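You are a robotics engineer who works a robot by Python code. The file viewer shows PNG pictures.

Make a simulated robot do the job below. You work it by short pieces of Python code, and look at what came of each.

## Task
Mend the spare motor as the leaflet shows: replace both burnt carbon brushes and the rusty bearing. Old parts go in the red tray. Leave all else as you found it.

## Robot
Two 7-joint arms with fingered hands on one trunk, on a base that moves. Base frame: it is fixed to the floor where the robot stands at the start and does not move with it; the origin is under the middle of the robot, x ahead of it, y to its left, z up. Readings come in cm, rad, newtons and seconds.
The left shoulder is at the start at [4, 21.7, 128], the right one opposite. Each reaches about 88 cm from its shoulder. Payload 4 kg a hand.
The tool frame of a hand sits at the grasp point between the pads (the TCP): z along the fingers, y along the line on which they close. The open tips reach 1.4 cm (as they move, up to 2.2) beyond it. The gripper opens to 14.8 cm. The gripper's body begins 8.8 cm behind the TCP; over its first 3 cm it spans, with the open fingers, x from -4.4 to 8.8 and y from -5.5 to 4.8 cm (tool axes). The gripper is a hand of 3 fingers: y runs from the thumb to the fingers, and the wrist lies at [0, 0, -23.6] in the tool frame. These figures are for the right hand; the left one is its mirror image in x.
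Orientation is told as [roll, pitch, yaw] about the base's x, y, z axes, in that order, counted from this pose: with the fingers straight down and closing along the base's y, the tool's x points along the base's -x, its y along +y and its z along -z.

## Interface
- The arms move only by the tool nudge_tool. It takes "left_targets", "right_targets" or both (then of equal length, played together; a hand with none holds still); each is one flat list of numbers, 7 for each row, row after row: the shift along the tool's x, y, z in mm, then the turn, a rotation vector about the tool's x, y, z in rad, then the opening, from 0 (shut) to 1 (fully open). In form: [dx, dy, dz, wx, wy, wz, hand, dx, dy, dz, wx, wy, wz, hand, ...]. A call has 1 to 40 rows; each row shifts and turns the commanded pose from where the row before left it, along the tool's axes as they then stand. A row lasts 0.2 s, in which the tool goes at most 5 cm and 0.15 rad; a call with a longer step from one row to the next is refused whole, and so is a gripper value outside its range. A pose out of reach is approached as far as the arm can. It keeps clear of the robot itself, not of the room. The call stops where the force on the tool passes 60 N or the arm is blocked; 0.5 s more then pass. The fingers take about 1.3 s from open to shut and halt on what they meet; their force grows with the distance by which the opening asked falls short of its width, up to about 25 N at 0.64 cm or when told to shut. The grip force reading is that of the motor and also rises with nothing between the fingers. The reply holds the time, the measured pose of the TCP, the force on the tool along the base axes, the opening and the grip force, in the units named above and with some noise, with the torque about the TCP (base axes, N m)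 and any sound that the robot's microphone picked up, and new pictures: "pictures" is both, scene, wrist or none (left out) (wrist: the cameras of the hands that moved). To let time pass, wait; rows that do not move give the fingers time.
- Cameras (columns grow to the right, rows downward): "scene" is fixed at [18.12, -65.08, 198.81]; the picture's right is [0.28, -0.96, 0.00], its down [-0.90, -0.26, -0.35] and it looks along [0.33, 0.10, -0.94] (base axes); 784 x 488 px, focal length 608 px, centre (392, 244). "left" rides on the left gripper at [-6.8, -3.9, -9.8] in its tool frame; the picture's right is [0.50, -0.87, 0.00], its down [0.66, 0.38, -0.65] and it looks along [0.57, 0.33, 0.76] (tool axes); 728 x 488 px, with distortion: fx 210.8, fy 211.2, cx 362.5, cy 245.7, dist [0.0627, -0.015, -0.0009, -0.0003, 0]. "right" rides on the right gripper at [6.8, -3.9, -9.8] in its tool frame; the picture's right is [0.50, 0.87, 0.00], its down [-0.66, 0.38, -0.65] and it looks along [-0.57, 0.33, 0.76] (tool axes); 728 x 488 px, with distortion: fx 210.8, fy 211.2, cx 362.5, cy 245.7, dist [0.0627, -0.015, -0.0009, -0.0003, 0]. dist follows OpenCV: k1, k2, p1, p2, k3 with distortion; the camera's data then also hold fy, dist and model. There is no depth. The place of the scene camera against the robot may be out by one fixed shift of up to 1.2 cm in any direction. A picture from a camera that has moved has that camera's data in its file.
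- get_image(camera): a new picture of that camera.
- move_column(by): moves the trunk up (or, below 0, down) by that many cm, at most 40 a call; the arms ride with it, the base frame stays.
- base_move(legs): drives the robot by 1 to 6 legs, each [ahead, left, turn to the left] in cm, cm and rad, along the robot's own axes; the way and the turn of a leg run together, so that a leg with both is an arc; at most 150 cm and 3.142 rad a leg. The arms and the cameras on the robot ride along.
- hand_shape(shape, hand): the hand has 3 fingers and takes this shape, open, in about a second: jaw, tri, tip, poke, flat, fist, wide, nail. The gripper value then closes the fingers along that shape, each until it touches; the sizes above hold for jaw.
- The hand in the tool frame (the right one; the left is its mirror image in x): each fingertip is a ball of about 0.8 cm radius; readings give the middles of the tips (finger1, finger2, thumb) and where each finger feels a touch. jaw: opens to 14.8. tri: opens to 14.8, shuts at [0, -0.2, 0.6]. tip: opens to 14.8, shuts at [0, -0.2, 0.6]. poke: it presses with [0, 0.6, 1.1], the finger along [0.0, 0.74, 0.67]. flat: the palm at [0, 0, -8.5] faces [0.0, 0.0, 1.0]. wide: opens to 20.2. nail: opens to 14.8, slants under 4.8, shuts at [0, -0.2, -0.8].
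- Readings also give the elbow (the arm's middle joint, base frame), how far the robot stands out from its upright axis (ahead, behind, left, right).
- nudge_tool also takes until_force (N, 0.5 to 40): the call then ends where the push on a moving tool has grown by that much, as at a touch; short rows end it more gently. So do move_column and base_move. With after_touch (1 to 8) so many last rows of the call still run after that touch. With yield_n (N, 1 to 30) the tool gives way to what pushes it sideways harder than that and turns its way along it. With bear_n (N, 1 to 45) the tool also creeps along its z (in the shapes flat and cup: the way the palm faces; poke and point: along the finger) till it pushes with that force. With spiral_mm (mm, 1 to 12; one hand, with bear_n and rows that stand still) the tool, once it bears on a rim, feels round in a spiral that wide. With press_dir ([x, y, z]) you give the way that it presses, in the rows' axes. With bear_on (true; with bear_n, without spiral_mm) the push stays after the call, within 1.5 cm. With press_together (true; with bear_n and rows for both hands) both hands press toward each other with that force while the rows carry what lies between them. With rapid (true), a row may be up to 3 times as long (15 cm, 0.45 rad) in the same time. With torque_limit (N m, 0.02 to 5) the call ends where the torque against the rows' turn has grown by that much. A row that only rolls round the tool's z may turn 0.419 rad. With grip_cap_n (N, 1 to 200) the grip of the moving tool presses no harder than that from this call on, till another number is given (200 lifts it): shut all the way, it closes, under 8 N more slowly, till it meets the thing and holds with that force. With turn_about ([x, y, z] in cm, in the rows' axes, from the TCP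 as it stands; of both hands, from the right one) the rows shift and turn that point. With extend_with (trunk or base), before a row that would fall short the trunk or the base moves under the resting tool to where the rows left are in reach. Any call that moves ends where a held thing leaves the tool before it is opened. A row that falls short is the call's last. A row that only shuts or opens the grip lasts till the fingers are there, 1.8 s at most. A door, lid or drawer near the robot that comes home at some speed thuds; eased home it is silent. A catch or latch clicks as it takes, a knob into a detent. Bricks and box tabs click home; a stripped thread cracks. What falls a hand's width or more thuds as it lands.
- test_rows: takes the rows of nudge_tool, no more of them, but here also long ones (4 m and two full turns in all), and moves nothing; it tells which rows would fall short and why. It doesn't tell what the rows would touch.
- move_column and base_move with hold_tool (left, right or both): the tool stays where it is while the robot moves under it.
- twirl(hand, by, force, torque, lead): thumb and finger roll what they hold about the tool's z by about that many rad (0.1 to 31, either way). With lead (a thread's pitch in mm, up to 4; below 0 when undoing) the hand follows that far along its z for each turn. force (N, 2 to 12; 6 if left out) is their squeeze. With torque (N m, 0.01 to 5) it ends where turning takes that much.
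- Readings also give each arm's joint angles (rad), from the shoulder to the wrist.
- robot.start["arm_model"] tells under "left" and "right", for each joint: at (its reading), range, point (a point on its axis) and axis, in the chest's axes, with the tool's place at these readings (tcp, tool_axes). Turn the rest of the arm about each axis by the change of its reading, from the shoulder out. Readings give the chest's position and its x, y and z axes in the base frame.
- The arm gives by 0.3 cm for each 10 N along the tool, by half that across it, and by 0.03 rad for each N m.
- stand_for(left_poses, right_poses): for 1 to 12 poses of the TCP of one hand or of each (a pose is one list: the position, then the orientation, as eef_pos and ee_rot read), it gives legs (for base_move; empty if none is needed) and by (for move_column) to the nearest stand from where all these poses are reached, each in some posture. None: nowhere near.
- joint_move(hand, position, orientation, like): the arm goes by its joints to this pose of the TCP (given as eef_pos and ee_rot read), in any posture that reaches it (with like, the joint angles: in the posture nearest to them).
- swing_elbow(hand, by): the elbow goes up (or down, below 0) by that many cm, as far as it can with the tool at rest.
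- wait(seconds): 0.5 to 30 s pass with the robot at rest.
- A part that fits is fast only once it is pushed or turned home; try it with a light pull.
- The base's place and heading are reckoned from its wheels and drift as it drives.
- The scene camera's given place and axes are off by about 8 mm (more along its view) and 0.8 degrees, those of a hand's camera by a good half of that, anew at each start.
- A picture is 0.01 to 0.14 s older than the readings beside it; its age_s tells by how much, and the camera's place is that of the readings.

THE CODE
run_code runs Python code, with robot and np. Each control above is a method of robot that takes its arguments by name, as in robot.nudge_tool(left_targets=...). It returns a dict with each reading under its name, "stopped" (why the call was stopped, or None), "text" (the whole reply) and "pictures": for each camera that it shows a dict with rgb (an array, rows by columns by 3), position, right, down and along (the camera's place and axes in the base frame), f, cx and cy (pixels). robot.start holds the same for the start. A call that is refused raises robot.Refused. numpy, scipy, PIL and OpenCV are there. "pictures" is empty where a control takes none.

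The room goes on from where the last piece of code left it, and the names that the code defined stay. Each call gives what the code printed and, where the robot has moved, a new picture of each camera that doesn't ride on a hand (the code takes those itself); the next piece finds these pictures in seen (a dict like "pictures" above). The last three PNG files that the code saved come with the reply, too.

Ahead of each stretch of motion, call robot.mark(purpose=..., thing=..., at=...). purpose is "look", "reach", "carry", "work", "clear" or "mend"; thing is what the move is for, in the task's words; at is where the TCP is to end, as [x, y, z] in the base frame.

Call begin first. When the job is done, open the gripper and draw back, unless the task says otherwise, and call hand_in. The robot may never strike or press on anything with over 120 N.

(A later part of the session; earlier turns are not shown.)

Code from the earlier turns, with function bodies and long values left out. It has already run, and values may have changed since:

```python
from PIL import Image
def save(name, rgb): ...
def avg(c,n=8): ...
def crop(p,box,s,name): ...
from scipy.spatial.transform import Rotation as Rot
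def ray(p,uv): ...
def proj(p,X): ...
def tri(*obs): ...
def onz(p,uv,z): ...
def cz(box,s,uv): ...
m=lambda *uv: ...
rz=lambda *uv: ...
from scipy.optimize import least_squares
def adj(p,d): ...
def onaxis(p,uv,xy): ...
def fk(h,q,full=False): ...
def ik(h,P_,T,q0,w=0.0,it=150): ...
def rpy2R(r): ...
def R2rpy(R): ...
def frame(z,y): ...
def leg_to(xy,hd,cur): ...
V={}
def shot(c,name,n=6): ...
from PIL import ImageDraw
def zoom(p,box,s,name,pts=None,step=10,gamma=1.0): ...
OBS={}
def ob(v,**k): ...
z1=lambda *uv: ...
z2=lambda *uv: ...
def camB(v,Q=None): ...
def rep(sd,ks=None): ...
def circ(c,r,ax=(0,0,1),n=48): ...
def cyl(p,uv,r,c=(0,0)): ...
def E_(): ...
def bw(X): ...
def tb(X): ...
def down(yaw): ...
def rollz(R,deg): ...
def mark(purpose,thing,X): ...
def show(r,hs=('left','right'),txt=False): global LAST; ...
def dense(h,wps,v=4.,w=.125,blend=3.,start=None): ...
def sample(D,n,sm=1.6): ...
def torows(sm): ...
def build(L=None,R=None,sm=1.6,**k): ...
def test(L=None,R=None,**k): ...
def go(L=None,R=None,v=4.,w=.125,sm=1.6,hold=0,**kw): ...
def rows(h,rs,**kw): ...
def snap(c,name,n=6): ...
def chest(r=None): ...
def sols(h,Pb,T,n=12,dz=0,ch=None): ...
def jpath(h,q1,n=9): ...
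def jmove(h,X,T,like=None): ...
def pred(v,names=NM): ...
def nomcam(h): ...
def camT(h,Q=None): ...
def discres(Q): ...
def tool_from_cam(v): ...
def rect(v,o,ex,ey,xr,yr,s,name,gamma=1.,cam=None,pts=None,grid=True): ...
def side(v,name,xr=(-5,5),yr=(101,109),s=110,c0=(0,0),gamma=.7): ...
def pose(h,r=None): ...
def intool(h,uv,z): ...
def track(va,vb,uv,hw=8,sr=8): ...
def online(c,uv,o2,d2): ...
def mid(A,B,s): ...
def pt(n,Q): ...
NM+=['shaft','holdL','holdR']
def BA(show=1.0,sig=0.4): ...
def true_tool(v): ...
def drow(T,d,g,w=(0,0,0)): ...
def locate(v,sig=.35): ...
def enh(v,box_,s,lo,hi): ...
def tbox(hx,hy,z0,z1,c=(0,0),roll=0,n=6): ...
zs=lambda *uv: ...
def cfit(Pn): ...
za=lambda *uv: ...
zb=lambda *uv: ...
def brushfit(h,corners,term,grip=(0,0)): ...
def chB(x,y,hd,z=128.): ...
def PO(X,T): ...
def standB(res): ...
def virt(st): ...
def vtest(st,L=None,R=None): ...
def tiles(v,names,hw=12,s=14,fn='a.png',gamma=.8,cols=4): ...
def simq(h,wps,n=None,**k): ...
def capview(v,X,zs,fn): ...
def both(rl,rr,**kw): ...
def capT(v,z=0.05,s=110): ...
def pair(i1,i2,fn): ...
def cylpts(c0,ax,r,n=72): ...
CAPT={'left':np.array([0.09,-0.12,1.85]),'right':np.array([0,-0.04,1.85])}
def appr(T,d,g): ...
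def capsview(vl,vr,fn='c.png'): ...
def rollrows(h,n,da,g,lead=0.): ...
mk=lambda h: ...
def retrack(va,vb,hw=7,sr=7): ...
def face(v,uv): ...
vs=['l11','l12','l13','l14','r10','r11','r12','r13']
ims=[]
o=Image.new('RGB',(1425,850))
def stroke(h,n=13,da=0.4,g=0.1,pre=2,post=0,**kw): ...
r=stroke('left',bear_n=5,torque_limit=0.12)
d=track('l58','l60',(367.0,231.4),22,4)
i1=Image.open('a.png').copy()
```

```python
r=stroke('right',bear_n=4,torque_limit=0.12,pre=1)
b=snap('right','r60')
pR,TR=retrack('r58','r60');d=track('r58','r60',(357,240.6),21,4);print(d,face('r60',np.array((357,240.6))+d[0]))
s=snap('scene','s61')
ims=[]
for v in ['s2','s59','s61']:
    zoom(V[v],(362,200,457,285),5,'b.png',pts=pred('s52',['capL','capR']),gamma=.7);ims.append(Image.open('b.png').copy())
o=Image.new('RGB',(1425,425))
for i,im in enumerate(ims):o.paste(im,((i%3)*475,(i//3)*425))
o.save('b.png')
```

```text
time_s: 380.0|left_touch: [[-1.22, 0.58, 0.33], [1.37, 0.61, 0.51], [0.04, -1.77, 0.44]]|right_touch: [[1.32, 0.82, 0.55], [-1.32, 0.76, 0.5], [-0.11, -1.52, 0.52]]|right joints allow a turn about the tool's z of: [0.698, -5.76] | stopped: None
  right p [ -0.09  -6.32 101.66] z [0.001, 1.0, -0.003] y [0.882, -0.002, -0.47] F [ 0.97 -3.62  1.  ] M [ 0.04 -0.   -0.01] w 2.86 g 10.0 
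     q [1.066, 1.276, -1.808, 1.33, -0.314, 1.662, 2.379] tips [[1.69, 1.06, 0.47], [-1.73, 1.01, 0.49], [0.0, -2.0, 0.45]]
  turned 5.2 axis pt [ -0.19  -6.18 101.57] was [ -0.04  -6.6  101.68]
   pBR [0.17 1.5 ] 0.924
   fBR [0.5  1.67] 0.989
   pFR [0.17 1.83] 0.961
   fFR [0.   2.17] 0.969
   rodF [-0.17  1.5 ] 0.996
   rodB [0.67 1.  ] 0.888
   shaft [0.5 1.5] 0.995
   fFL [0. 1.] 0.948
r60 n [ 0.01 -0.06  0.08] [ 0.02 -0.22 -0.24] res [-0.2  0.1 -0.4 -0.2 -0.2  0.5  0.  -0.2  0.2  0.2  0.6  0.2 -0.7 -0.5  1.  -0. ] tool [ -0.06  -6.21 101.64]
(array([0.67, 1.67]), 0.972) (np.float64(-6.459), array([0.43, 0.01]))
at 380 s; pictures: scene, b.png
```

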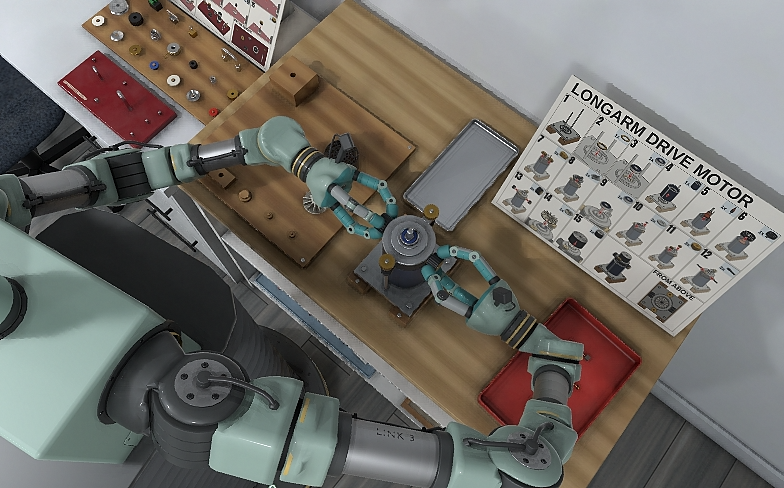

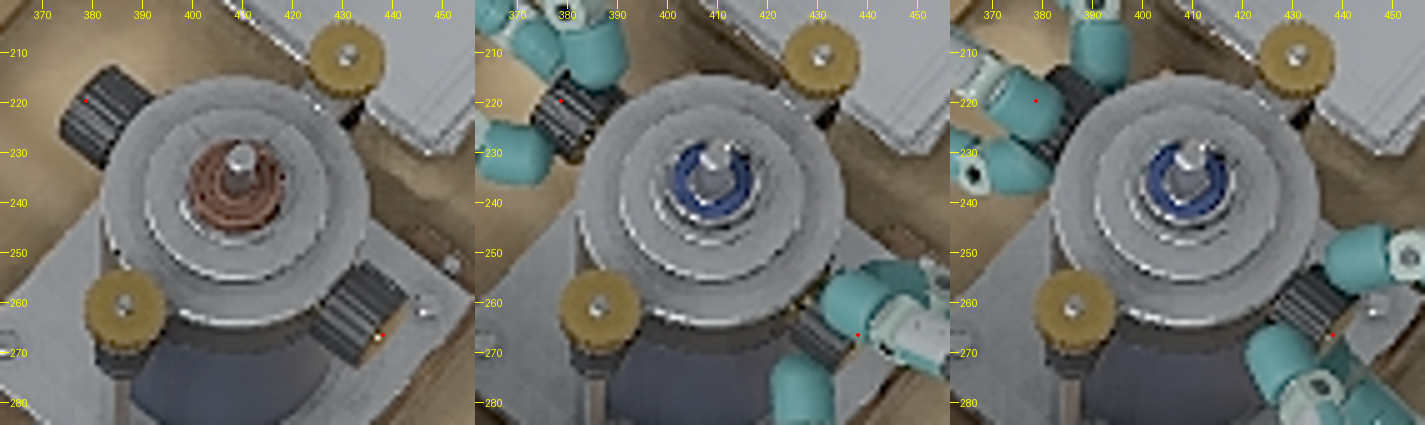

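```python
mk=lambda h,bk:[[0,0,0,0,0,0,0.26],[0,0,-bk,0,0,0,0.26]]+rollrows(h,13,-0.4,0.26)+[[0,0,0,0,0,0,0.1]]
r=both(mk('left',2.8),mk('right',2.0))
b=snap('right','r61');a=snap('left','l61');capsview('l61','r61')
pL,TL=retrack('l57','l61');pR,TR=retrack('r57','r61')
for v,v0,uv,hw in(('l61','l57',(367.3,231.2),22),('r61','r57',(356.5,240),21)):
    d=track(v0,v,uv,hw,6);print(v,d,face(v,np.array(uv)+d[0]))
```

```text
time_s: 385.5|left_touch: [[-1.35, 0.58, 0.5], [1.22, 0.67, 0.62], [0.07, -1.78, 0.47]]|right_touch: [[1.36, 0.8, 0.61], [-1.29, 0.77, 0.57], [0.01, -1.56, 0.61]]|left joints allow a turn about the tool's z of: [5.934, -1.396]|right joints allow a turn about the tool's z of: [5.934, -0.524] | stopped: None
  left p [  0.28   5.93 101.57] z [0.004, -1.0, -0.001] y [1.0, 0.004, 0.001] F [ 1.99 -0.53 -1.  ] M [-0.    0.03  0.03] w 3.14 g 7.4 
     q [0.956, 0.18, -1.443, 1.349, -0.579, 0.686, 2.733] tips [[-1.7, 1.02, 0.51], [1.66, 0.91, 0.6], [-0.07, -2.38, 0.47]]
  right p [ -0.13  -6.43 101.66] z [0.001, 1.0, -0.001] y [-0.001, -0.001, -1.0] F [-0.82  0.84  1.8 ] M [ 0.05  0.   -0.01] w 2.45 g 8.2 
     q [0.44, 1.23, -0.904, 1.325, -0.623, 1.66, -2.569] tips [[1.83, 1.1, 0.56], [-1.84, 0.98, 0.56], [-0.01, -2.0, 0.6]]
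   rodF [2.67 0.33] 0.989
   rodB [0.   0.17] 0.958
   shaft [0.83 0.33] 0.993
l61 n [0.08 0.19 0.04] [-0.03 -0.09  0.08] res [ 0.3  0.2 -0.4  0.4 -0.1 -0.4] tool [  0.2    6.29 101.66]
   pBR [5.   2.17] 0.97
   fBR [5.83 2.  ] 0.986
   pFR [1.83 2.5 ] 0.313
   fBL [2.67 0.5 ] 0.993
   bBR [ 4.17 -1.33] 0.985
r61 n [-0.    0.04  0.02] [-0.07  0.12 -0.04] res [-0.9  0.2  0.5 -0.1  0.5 -0.4 -0.1  0.3] tool [ -0.06  -6.3  101.72]
l61 (array([ 2.33, -0.5 ]), 0.912) (np.float64(6.382), array([-0.79,  0.02]))
r61 (array([1.  , 1.17]), 0.939) (np.float64(-6.504), array([2.09, 0.04]))
at 385 s; pictures: scene, c.png
```

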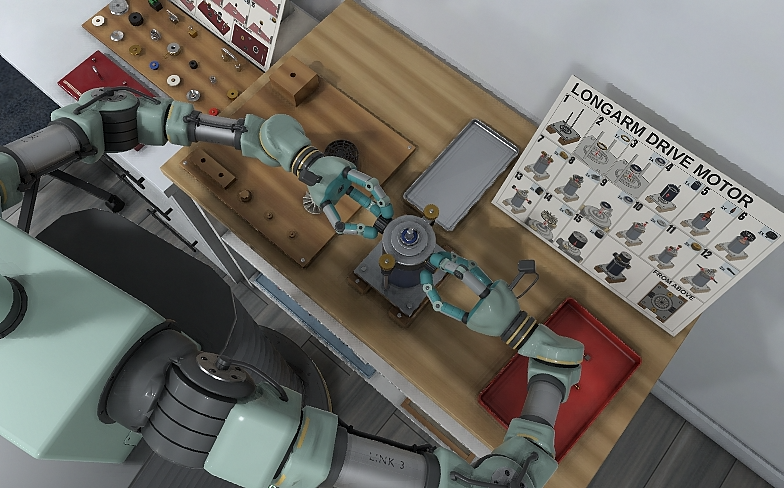

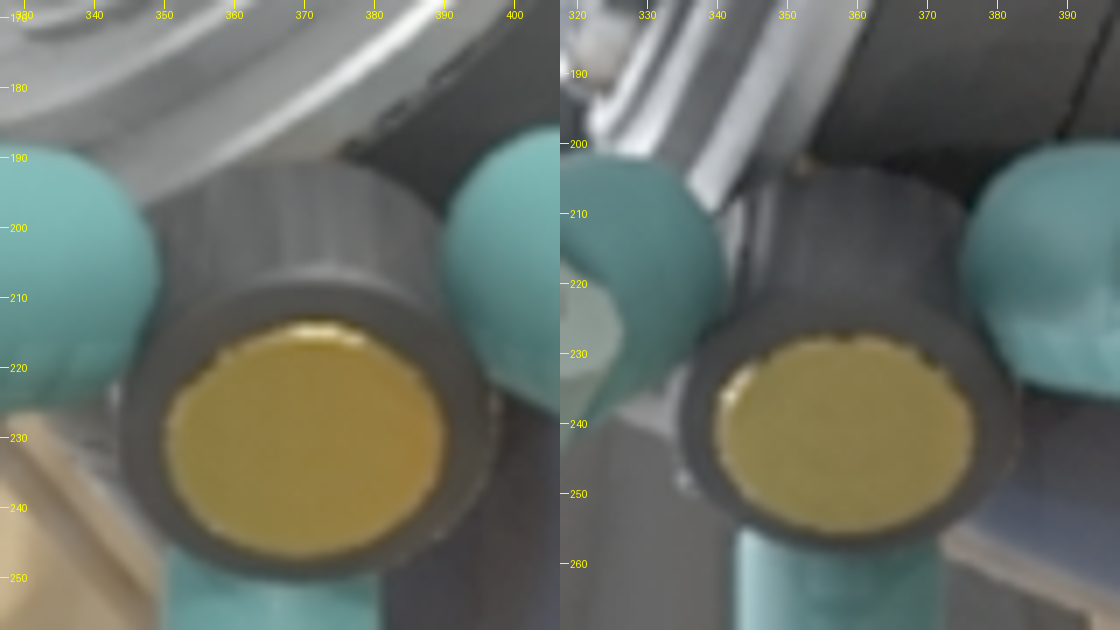

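```python
CAPT['left'][:2]=[0.06,-0.15]
def finish(h,first,n=26,da=0.2,**kw):
    p0,T0=pose(h)
    r=rows(h,[list(first)+[0,0,0,0.1]]+[[0,0,0,0,0,da,0.1]]*n,turn_about=[float(CAPT[h][0]),float(CAPT[h][1]),0.],**kw)
    p,T=pose(h);a=Rot.from_matrix(T0.T@T).as_rotvec()[2];print('  turned',round(a%(2*np.pi),2));return r
r=finish('left',[0,-1.0,0],bear_n=2,torque_limit=0.1,grip_cap_n=7)
a=snap('left','l62');zoom(a,(0,0,728,488),2,'a.png',pts=pred('l62',NM),step=50)
```

```text
time_s: 389.1|left_touch: [[-1.22, 0.7, 0.52], [0.99, 0.57, 0.6], [-0.04, -1.88, 0.56]]|right_touch: [[1.41, 0.79, 0.54], [-1.26, 0.83, 0.59], [-0.04, -1.54, 0.52]]|left joints allow a turn about the tool's z of: [3.491, -4.014]|stopped in row 16 (left hand): the torque grew by the amount asked; the commanded pose is now the measured one | stopped: stopped in row 16 (left hand): the torque grew by the amount asked; the commanded pose is now the measured one
  left p [ -0.23   5.86 101.82] z [0.0, -1.0, 0.008] y [-0.845, 0.004, 0.535] F [0.33 1.46 3.4 ] M [0.03 0.1  0.04] w 3.03 g 7.1 
     q [0.754, 0.119, -1.096, 1.361, -1.164, 0.878, 0.438] tips [[-1.7, 1.02, 0.51], [1.58, 0.98, 0.43], [-0.02, -2.53, 0.51]]
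  turned 2.58
at 389 s; pictures: scene, a.png
```

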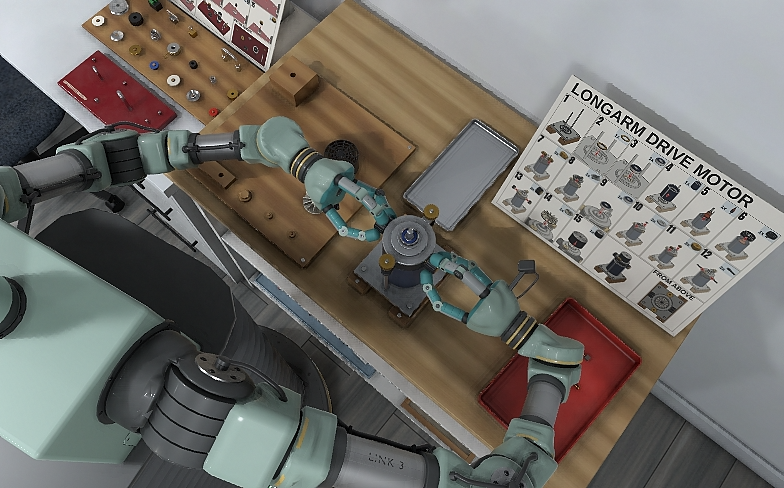

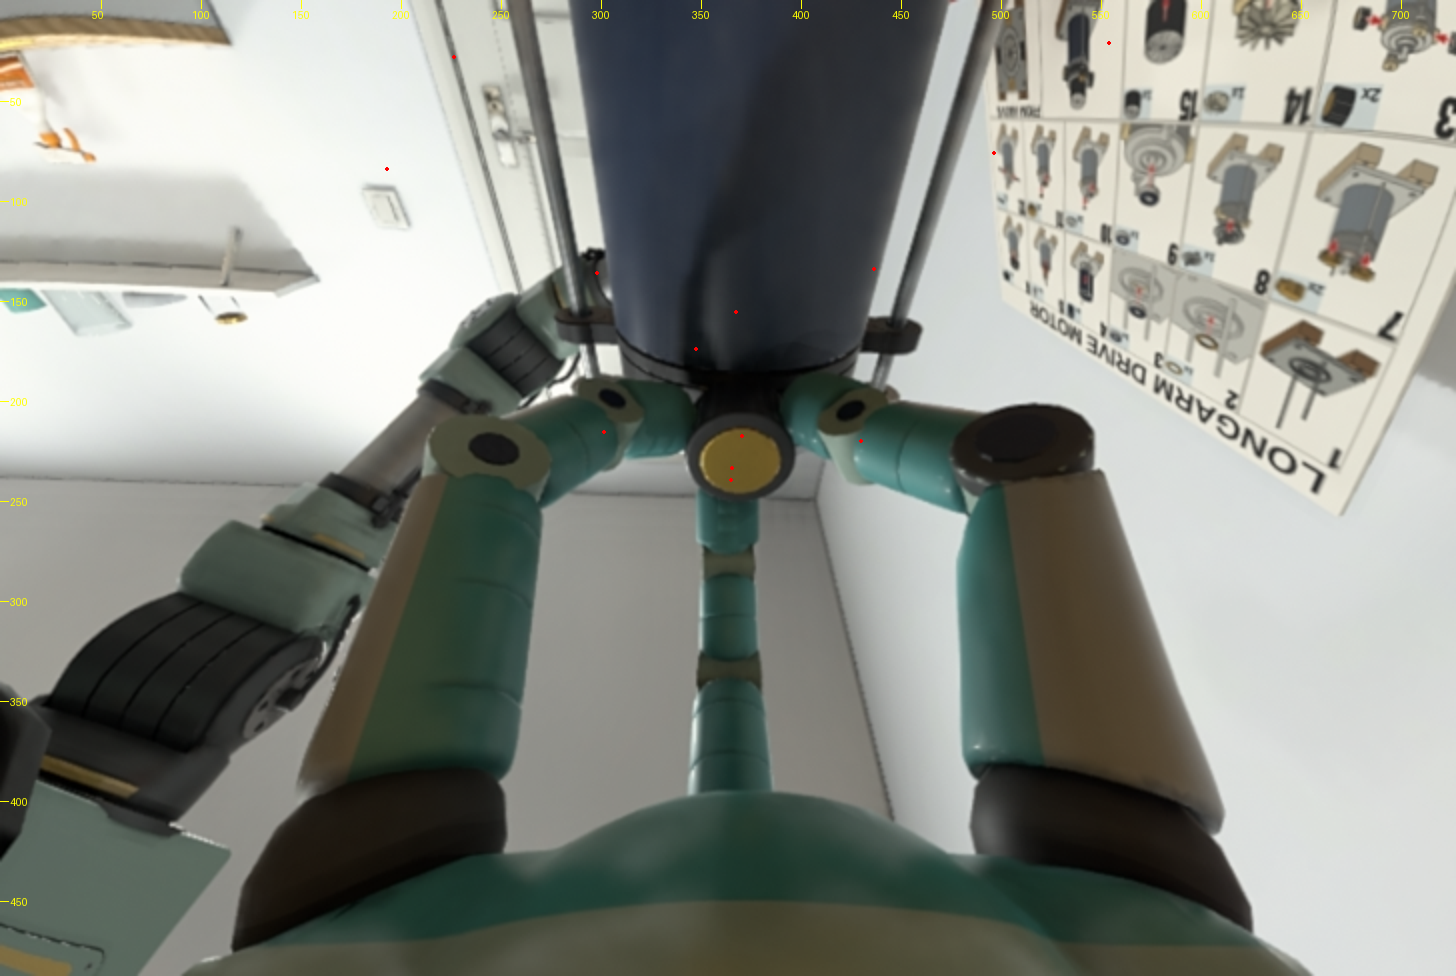

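```python
CAPT['right'][:2]=[0.0,0.0]
r=finish('right',[0.3,0.8,0],bear_n=2,torque_limit=0.1,grip_cap_n=7)
b=snap('right','r62');zoom(b,(0,0,728,488),2,'a.png',pts=pred('r62',NM),step=50)
print(E_()[0].T@r['left_moment'])
```

```text
time_s: 392.4|left_touch: [[-1.29, 0.46, 0.5], [0.98, 0.53, 0.45], [0.0, -2.0, 0.48]]|right_touch: [[1.2, 0.73, 0.65], [-1.42, 0.94, 0.64], [-0.13, -1.55, 0.59]]|right joints allow a turn about the tool's z of: [3.665, -2.793]|stopped in row 14 (right hand): the torque grew by the amount asked; the commanded pose is now the measured one | stopped: stopped in row 14 (right hand): the torque grew by the amount asked; the commanded pose is now the measured one
  right p [ -0.08  -6.44 101.46] z [0.003, 1.0, -0.003] y [-0.762, 0.004, 0.647] F [-0.46 -0.2   0.1 ] M [ 0.02 -0.05  0.  ] w 2.29 g 7.1 
     q [0.654, 1.265, -1.225, 1.323, -0.497, 1.646, -0.389] tips [[1.77, 0.99, 0.56], [-1.92, 1.15, 0.7], [-0.01, -2.0, 0.6]]
  turned 2.27
[-0.03  0.1   0.02]
at 392 s; pictures: scene, a.png
```

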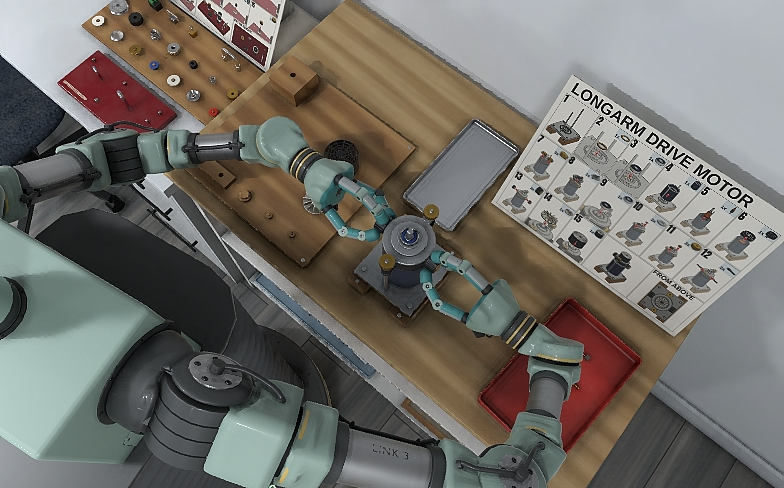

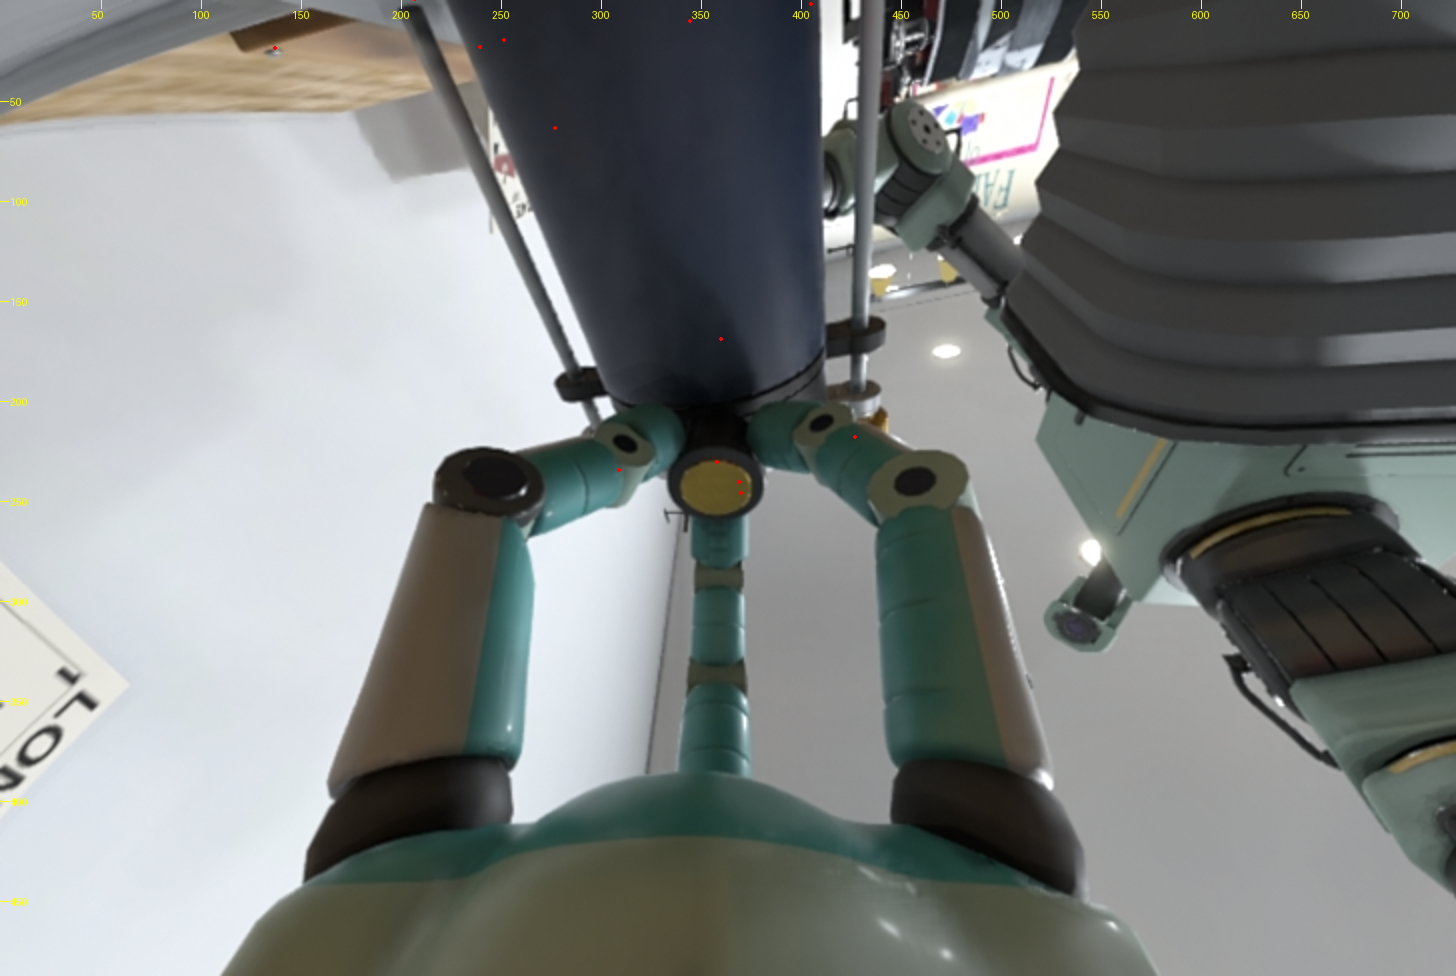

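```python
z0=[0,0,0,0,0,0,0.1]
r=both(rollrows('left',3,0.1,0.1)+[z0],rollrows('right',3,0.1,0.1)+[z0],torque_limit=0.1)
b=snap('right','r63');a=snap('left','l63')
def capsview2(vs,fn='c.png'):
    ims=[]
    for v in vs:
        zoom(V[v],(327,178,412,258) if V[v]['cam']=='left' else (316,190,401,270),6,fn,gamma=.5);ims.append(Image.open(fn).copy())
    o=Image.new('RGB',(1020,480*((len(vs)+1)//2)))
    for i,im in enumerate(ims):o.paste(im,((i%2)*510,(i//2)*480))
    o.save(fn)
capsview2(['l62','l63','r62','r63'])
```

```text
time_s: 393.6|left_touch: [[-1.26, 0.54, 0.54], [1.09, 0.55, 0.51], [0.01, -1.96, 0.52]]|right_touch: [[1.19, 0.76, 0.55], [-1.43, 0.87, 0.58], [-0.14, -1.44, 0.62]]|left joints allow a turn about the tool's z of: [3.316, -4.189]|right joints allow a turn about the tool's z of: [3.491, -2.967]|stopped in row 4 (right hand): the torque grew by the amount asked; the commanded pose is now the measured one | stopped: stopped in row 4 (right hand): the torque grew by the amount asked; the commanded pose is now the measured one
  left p [ -0.36   5.87 101.95] z [-0.004, -1.0, 0.007] y [-0.914, 0.007, 0.406] F [0.56 0.47 1.6 ] M [-0.02  0.05  0.01] w 3.18 g 6.5 
     q [0.747, 0.119, -1.086, 1.367, -1.183, 0.885, 0.298] tips [[-1.73, 0.99, 0.46], [1.57, 0.68, 0.52], [-0.02, -2.53, 0.51]]
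  right p [ -0.1   -6.42 101.5 ] z [-0.0, 1.0, 0.002] y [-0.654, -0.002, 0.756] F [-0.44  1.23 -0.1 ] M [-0.03 -0.15 -0.02] w 2.49 g 7.4 
     q [0.661, 1.265, -1.239, 1.323, -0.492, 1.653, -0.244] tips [[1.77, 0.99, 0.56], [-1.93, 1.09, 0.59], [-0.01, -2.0, 0.6]]
at 394 s; pictures: scene, c.png
```

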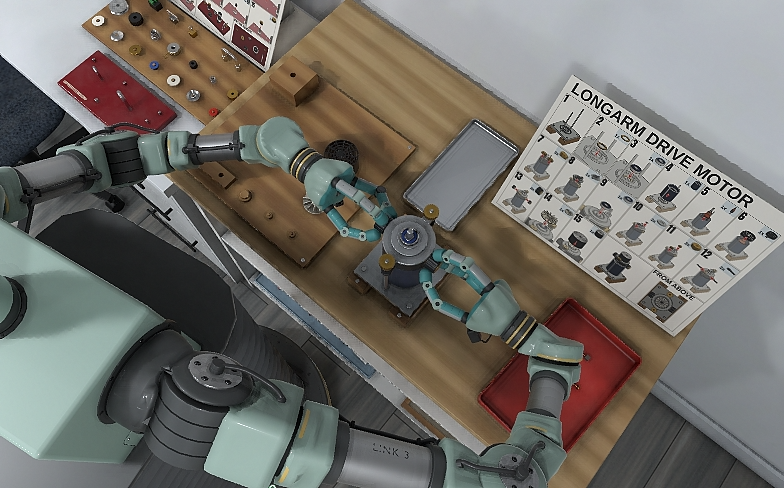

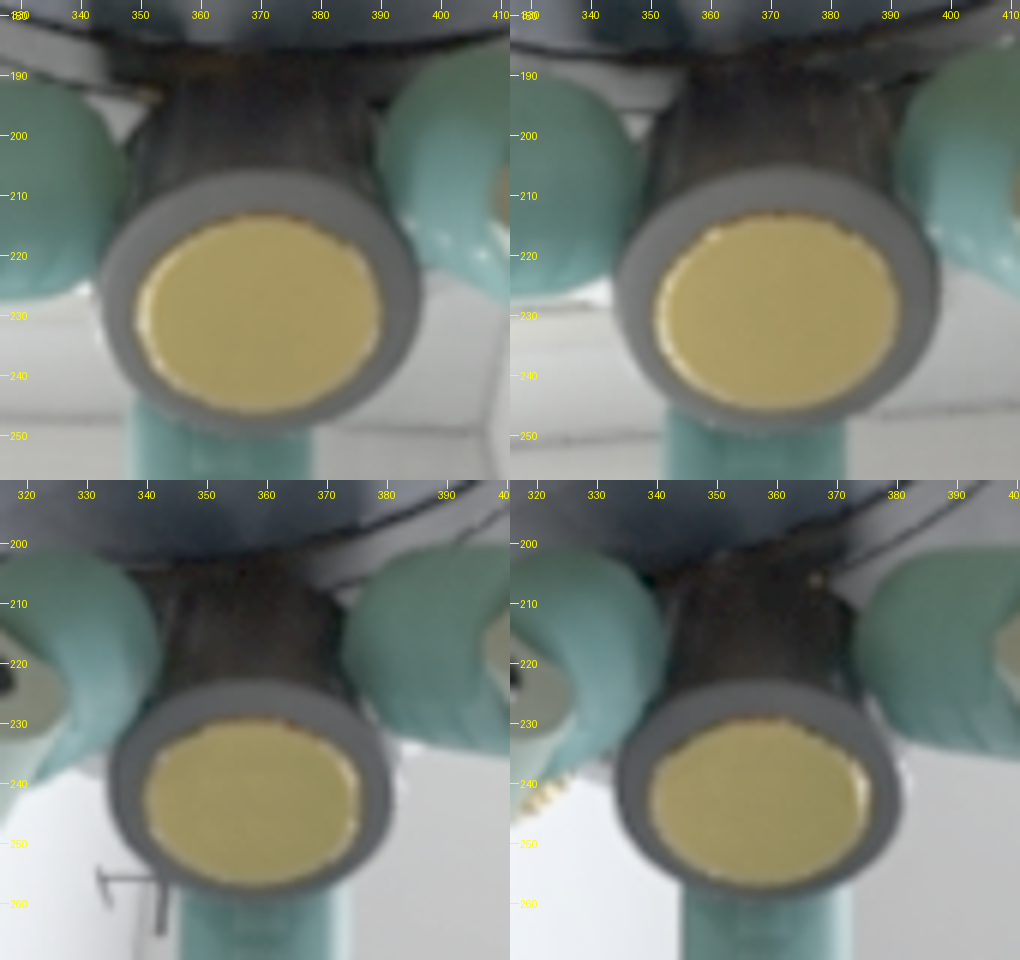

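```python
r=rows('left',[[0,0,0,0,0,0,0.24],[-0.2,-2.8,-1.5,0,0,0,0.24],[0,0,0,0,0,0,0.1]],grip_cap_n=7)
tc=np.array(r['left_touch']);A=np.c_[2*tc[:,:2],np.ones(3)];cc=np.linalg.solve(A,(tc[:,:2]**2).sum(1))[:2];print('centre',cc)
CAPT['left'][:2]=np.clip(cc,-.2,.2)
a=snap('left','l64')
r=rows('left',rollrows('left',12,0.08,0.1),torque_limit=0.12)
a=snap('left','l65');capsview2(['l64','l65'])
print(Rot.from_matrix(true_tool('l64')[1].T@true_tool('l65')[1]).as_rotvec())
```

```text
time_s: 394.7|left_touch: [[-1.32, 0.53, 0.53], [1.15, 0.48, 0.5], [0.04, -1.89, 0.45]]|right_touch: [[1.15, 0.76, 0.59], [-1.35, 0.83, 0.6], [-0.08, -1.48, 0.63]]|left joints allow a turn about the tool's z of: [3.316, -4.189] | stopped: None
  left p [ -0.21   6.03 101.85] z [-0.004, -1.0, 0.007] y [-0.912, 0.007, 0.41] F [-0.24 -0.44  1.9 ] M [-0.03  0.02 -0.01] w 3.11 g 4.6 
     q [0.749, 0.117, -1.084, 1.354, -1.18, 0.895, 0.291] tips [[-1.76, 1.09, 0.52], [1.71, 0.81, 0.5], [-0.02, -2.53, 0.51]]
centre [-0.1  -0.38]
time_s: 396.5|left_touch: [[-1.1, 0.86, 0.54], [1.13, 0.36, 0.53], [-0.03, -1.91, 0.53]]|right_touch: [[1.15, 0.81, 0.61], [-1.38, 0.78, 0.63], [-0.12, -1.53, 0.6]]|left joints allow a turn about the tool's z of: [2.967, -4.538]|stopped in row 6 (left hand): the torque grew by the amount asked; the commanded pose is now the measured one | stopped: stopped in row 6 (left hand): the torque grew by the amount asked; the commanded pose is now the measured one
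  left p [ -0.3    5.9  101.67] z [-0.003, -1.0, 0.014] y [-0.999, 0.004, 0.041] F [-3.08  0.26  1.3 ] M [-0.02  0.15 -0.03] w 3.1 g 6.9 
     q [0.726, 0.103, -1.047, 1.347, -1.223, 0.93, -0.093] tips [[-1.54, 1.19, 0.45], [1.66, 0.67, 0.5], [-0.02, -2.53, 0.51]]
[-0.    0.01  0.38]
at 397 s; pictures: scene, c.png
```

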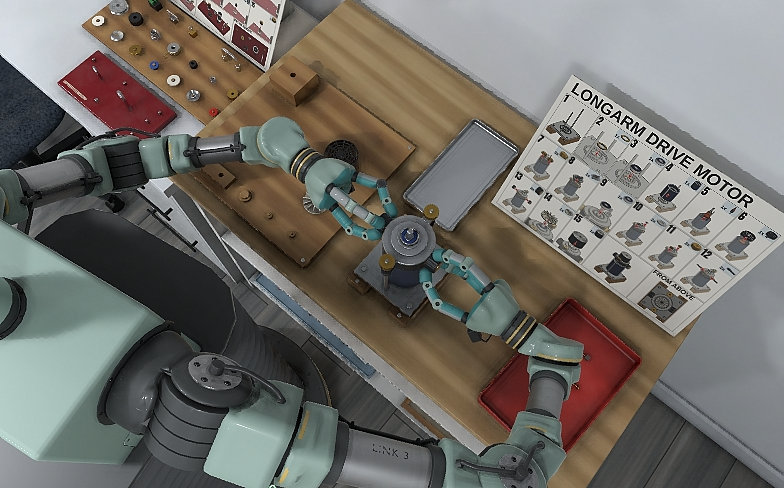

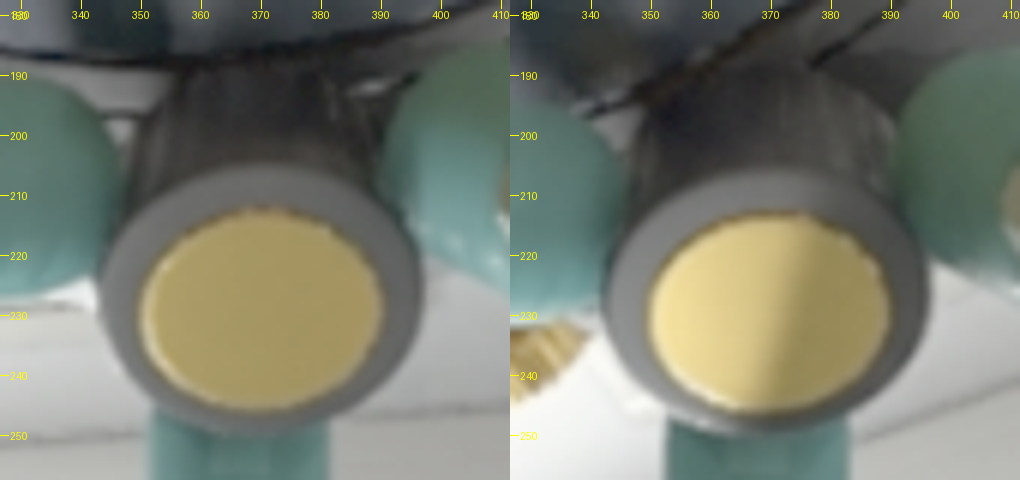

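```python
pl,Tl=pose('left');pr,Tr=pose('right')
FY=195;XF=np.array([-0.57,22.08,88.75])
Lp=[(pl+[0,0.05,0],Tl,0.3,.05),(pl+[0.2,4.5,0],Tl,0.3,2.5),([0,26,107],mid(Tl,down(190),.5),0.3),([-3,56,108],down(190),0.3)]
Rp=[(pr+[0,-0.05,0],Tr,0.3,.05),(pr+[0,-4.5,0],Tr,0.3,2.5),([-2,-13,109],mid(Tr,down(FY),.42),0.35),([-3,-4,114.5],mid(Tr,down(FY),.72),0.4),([-1.5,13,112],mid(Tr,down(FY),.95),0.42),([-0.6,21.5,101],down(FY),0.42),(XF+[0,0,6.5],down(FY),0.42,3)]
test(Lp,Rp)
a_,n=build(Lp,Rp)
SL=simq('left',Lp,n);SR=simq('right',Rp,n)
for (p,T,q,el,e),(p2,T2,q2,el2,e2) in list(zip(SL,SR))[::2]:print(p.round(1),(p+T@[-6.8,-3.9,-9.8]).round(0),q.round(1),'|',p2.round(1),(p2+T2@[6.8,-3.9,-9.8]).round(0),q2.round(1),el2.round(0),round(e+e2,2))
```

```text
32 rows: every row is in reach
left fingertips at the last pose, as now bent (base frame): [[72.7, -8.6, 107.6], [75.9, -8.9, 107.6], [75.1, -5.3, 107.6]]
right fingertips at the last pose, as now bent (base frame): [[64.2, -41.0, 94.8], [60.7, -40.6, 94.8], [63.1, -37.8, 94.8]]
[ -0.3   6.1 101.7] [ 3. 16. 95.] [ 0.7  0.1 -1.1  1.3 -1.2  0.9 -0.1] | [ -0.   -6.2 101.4] [ -3. -16.  94.] [ 0.7  1.2 -1.2  1.3 -0.5  1.7 -0.2] [-23. -32. 117.] 0.0
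[ -0.3   6.1 101.7] [ 3. 16. 95.] [ 0.7  0.1 -1.1  1.3 -1.2  0.9 -0.1] | [ -0.   -6.7 101.4] [ -3. -16.  94.] [ 0.7  1.2 -1.2  1.3 -0.5  1.7 -0.3] [-23. -32. 117.] 0.0
[ -0.2   8.4 101.7] [ 3. 18. 95.] [ 0.7  0.2 -1.1  1.3 -1.2  1.  -0.1] | [ -0.1 -10.3 101.7] [ -2. -20.  94.] [ 0.7  1.2 -1.2  1.1 -0.7  1.9 -0.4] [-23. -32. 117.] 0.0
[ -0.1  11.4 102. ] [ 3. 21. 95.] [ 0.8  0.2 -1.1  1.4 -1.2  0.9 -0. ] | [ -0.4 -11.2 103.1] [  0. -21.  96.] [ 0.8  1.2 -1.2  1.  -0.9  2.2 -0.6] [-21. -31. 117.] 0.0
[ -0.1  13.8 102.8] [ 1. 25. 97.] [ 0.8  0.4 -1.2  1.6 -1.2  0.7  0.4] | [ -0.9 -11.7 104.7] [  3. -22.  98.] [ 0.9  1.2 -1.3  1.  -1.2  2.4 -0.8] [-19. -30. 118.] 0.0
[ -0.1  16.2 103.6] [-0. 28. 98.] [ 0.9  0.5 -1.3  1.8 -1.4  0.5  0.8] | [ -1.3 -12.1 106.2] [  5. -22. 101.] [ 1.1  1.1 -1.4  1.  -1.4  2.5 -1.1] [-17. -29. 120.] 0.0
[ -0.   18.5 104.4] [ -2.  30. 100.] [ 1.1  0.6 -1.5  1.9 -1.7  0.4  1.4] | [ -1.7 -12.6 107.8] [  7. -21. 104.] [ 1.3  1.1 -1.6  1.  -1.6  2.6 -1.3] [-16. -29. 123.] 0.0
[ -0.   20.9 105.3] [ -4.  33. 102.] [ 1.2  0.6 -1.5  2.  -2.   0.5  1.8] | [ -2.1 -12.3 109.4] [  8. -19. 108.] [ 1.5  1.2 -1.7  1.1 -1.6  2.6 -1.4] [-16. -29. 126.] 0.0
[ -0.   23.3 106.1] [ -5.  35. 105.] [ 1.2  0.6 -1.4  2.  -2.1  0.8  2. ] | [ -2.4  -9.8 111. ] [  9. -15. 112.] [ 1.6  1.1 -1.7  1.3 -1.6  2.4 -1.3] [-15. -29. 128.] 0.0
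[ -0.   25.8 106.9] [ -6.  37. 107.] [ 1.3  0.6 -1.4  2.1 -2.2  1.   2.1] | [ -2.6  -7.2 112.6] [  9. -10. 115.] [ 1.7  1.1 -1.7  1.5 -1.7  2.3 -1.3] [-15. -28. 130.] 0.0
[ -0.4  30.1 107.1] [ -7.  40. 109.] [ 1.3  0.7 -1.4  2.1 -2.2  1.1  2.1] | [ -2.9  -4.4 114.1] [  9.  -5. 119.] [ 1.8  1.1 -1.7  1.6 -1.7  2.2 -1.2] [-14. -27. 132.] 0.0
[ -0.9  34.7 107.3] [ -9.  44. 111.] [ 1.4  0.8 -1.4  2.1 -2.1  1.3  2.1] | [ -2.5   1.1 113.7] [  8.   2. 120.] [ 1.8  1.  -1.7  1.8 -1.7  2.1 -1.1] [-12. -24. 133.] 0.0
[ -1.3  39.3 107.4] [-10.  47. 113.] [ 1.5  0.8 -1.4  2.1 -2.1  1.4  2.1] | [ -2.    7.6 112.8] [  7.  11. 121.] [ 1.8  0.8 -1.7  1.9 -1.8  1.9 -1. ] [ -8. -20. 134.] 0.0
[ -1.8  44.  107.6] [-10.  51. 114.] [ 1.6  0.8 -1.5  2.  -2.   1.5  2. ] | [ -1.4  13.7 110.8] [  6.  18. 120.] [ 1.8  0.6 -1.7  1.9 -1.9  1.8 -0.9] [ -6. -14. 135.] 0.0
[ -2.3  48.6 107.8] [-10.  54. 116.] [ 1.7  0.9 -1.6  1.9 -2.   1.7  2. ] | [ -0.9  18.5 104.8] [  5.  24. 114.] [ 1.7  0.5 -1.8  1.9 -2.   1.7 -0.8] [ -3.  -9. 132.] 0.0
[ -2.7  53.2 107.9] [-10.  57. 117.] [ 1.7  0.9 -1.7  1.8 -2.   1.8  1.9] | [-0.6 21.7 98.8] [  5.  27. 109.] [ 1.6  0.4 -1.8  1.8 -2.1  1.6 -0.7] [ -2.  -5. 129.] 0.0
[ -3.  56. 108.] [-10.  59. 118.] [ 1.8  0.9 -1.8  1.8 -2.   1.8  1.9] | [-0.6 22.1 95.2] [  5.  28. 105.] [ 1.6  0.4 -1.9  1.8 -2.1  1.5 -0.7] [ -2.  -5. 127.] 0.0
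at 397 s; pictures: scene
```

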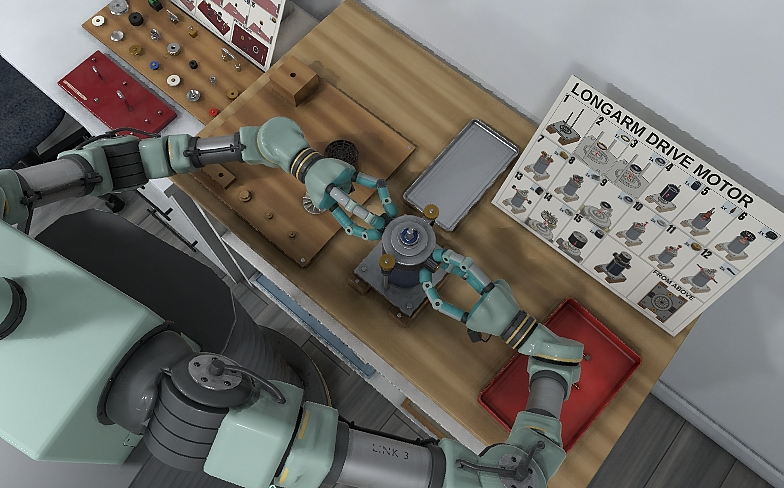

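```python
mark('clear','brush caps',[0,10,102])
r=both([[0,0,0,0,0,0,0.3]],[[0,0,0,0,0,0,0.3]],grip_cap_n=200)
pl,Tl=pose('left');pr,Tr=pose('right')
mark('reach','fan',XF)
Lp=[(pl+[0.1,2.8,0],Tl,0.3,2.5),([-0.8,13,104.5],mid(Tl,down(190),.08),0.3,2.5),([-1,28,108],mid(Tl,down(190),.5),0.3),([-3,56,108],down(190),0.3)]
Rp=[(pr+[0,-4.5,0],Tr,0.3,2.5),([-2,-13,109],mid(Tr,down(FY),.42),0.35),([-3,-4,114.5],mid(Tr,down(FY),.72),0.4),([-1.5,13,112],mid(Tr,down(FY),.95),0.42),([-0.6,21.5,101],down(FY),0.42),(XF+[0,0,6.5],down(FY),0.42,3)]
a_,n=build(Lp,Rp);t=robot.test_rows(**a_)['text'];print(n,t[:40])
if t.startswith('every'):
    r=go(Lp,Rp)
b=snap('right','r66');s=snap('scene','s66')
zoom(b,(0,0,728,488),2,'a.png',pts=pred('r66',NM),step=50)
rect('r66',[0,0,88.72],[1,0,0],[0,1,0],(-4.5,3.5),(18,26),110,'c.png',.8)
ims=[]
for v in ['s2','s66']:
    zoom(V[v],(362,200,457,285),7,'b.png',pts=pred('s52',['capL','capR']),gamma=.7);ims.append(Image.open('b.png').copy())
pair(*ims,'b.png');print(true_tool('r66')[0])
```

```text
time_s: 397.9|left_mean force: [-0.91, 0.43, 0.81]|right_mean force: [-0.52, -0.24, -1.02]|left joints allow a turn about the tool's z of: [2.967, -4.538]|right joints allow a turn about the tool's z of: [3.491, -2.967] | stopped: None
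  left p [ -0.24   5.97 101.78] z [-0.008, -1.0, 0.01] y [-0.999, 0.008, 0.044] F [-0.63 -0.06  0.6 ] M [-0.   -0.02 -0.03] w 4.44 g 0.1 
     q [0.728, 0.105, -1.049, 1.349, -1.225, 0.927, -0.086] tips [[-2.6, 1.46, 0.49], [2.66, 1.48, 0.64], [0.02, -2.98, 0.61]]
  right p [  0.11  -6.42 101.54] z [-0.0, 1.0, 0.005] y [-0.659, -0.004, 0.752] F [ 0.21 -0.23 -0.6 ] M [ 0.02  0.02 -0.02] w 4.26 g 0.0 
     q [0.663, 1.262, -1.237, 1.316, -0.496, 1.656, -0.25] tips [[2.61, 1.49, 0.54], [-2.63, 1.47, 0.65], [0.07, -3.13, 0.67]]
31 every row is in reach
left fingertips at
time_s: 405.3|left joints allow a turn about the tool's z of: [4.887, -1.571]|right joints allow a turn about the tool's z of: [4.189, -2.443] | stopped: None
  left p [ -3.14  55.94 108.05] z [-0.0, -0.004, -1.0] y [0.176, -0.984, 0.004] F [ 0.72 -0.88  0.2 ] M [-0.02  0.04  0.  ] w 4.43 g 0.1 
     q [1.709, 0.876, -1.634, 1.808, -2.105, 1.936, 1.869] tips [[-2.6, 1.46, 0.49], [2.66, 1.48, 0.64], [0.02, -2.98, 0.61]]
  right p [-0.58 22.2  95.21] z [0.002, 0.004, -1.0] y [0.259, -0.966, -0.003] F [-1.06 -0.81  0.3 ] M [-0.02 -0.01  0.  ] w 6.19 g 0.0 
     q [1.285, 0.41, -1.463, 1.84, -2.491, 1.995, -0.904] tips [[3.32, 1.88, 0.53], [-3.41, 1.93, 0.6], [-0.03, -3.79, 0.69]]
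[-0.67 22.18 95.39]
at 405 s; pictures: scene, a.png, c.png, b.png
```

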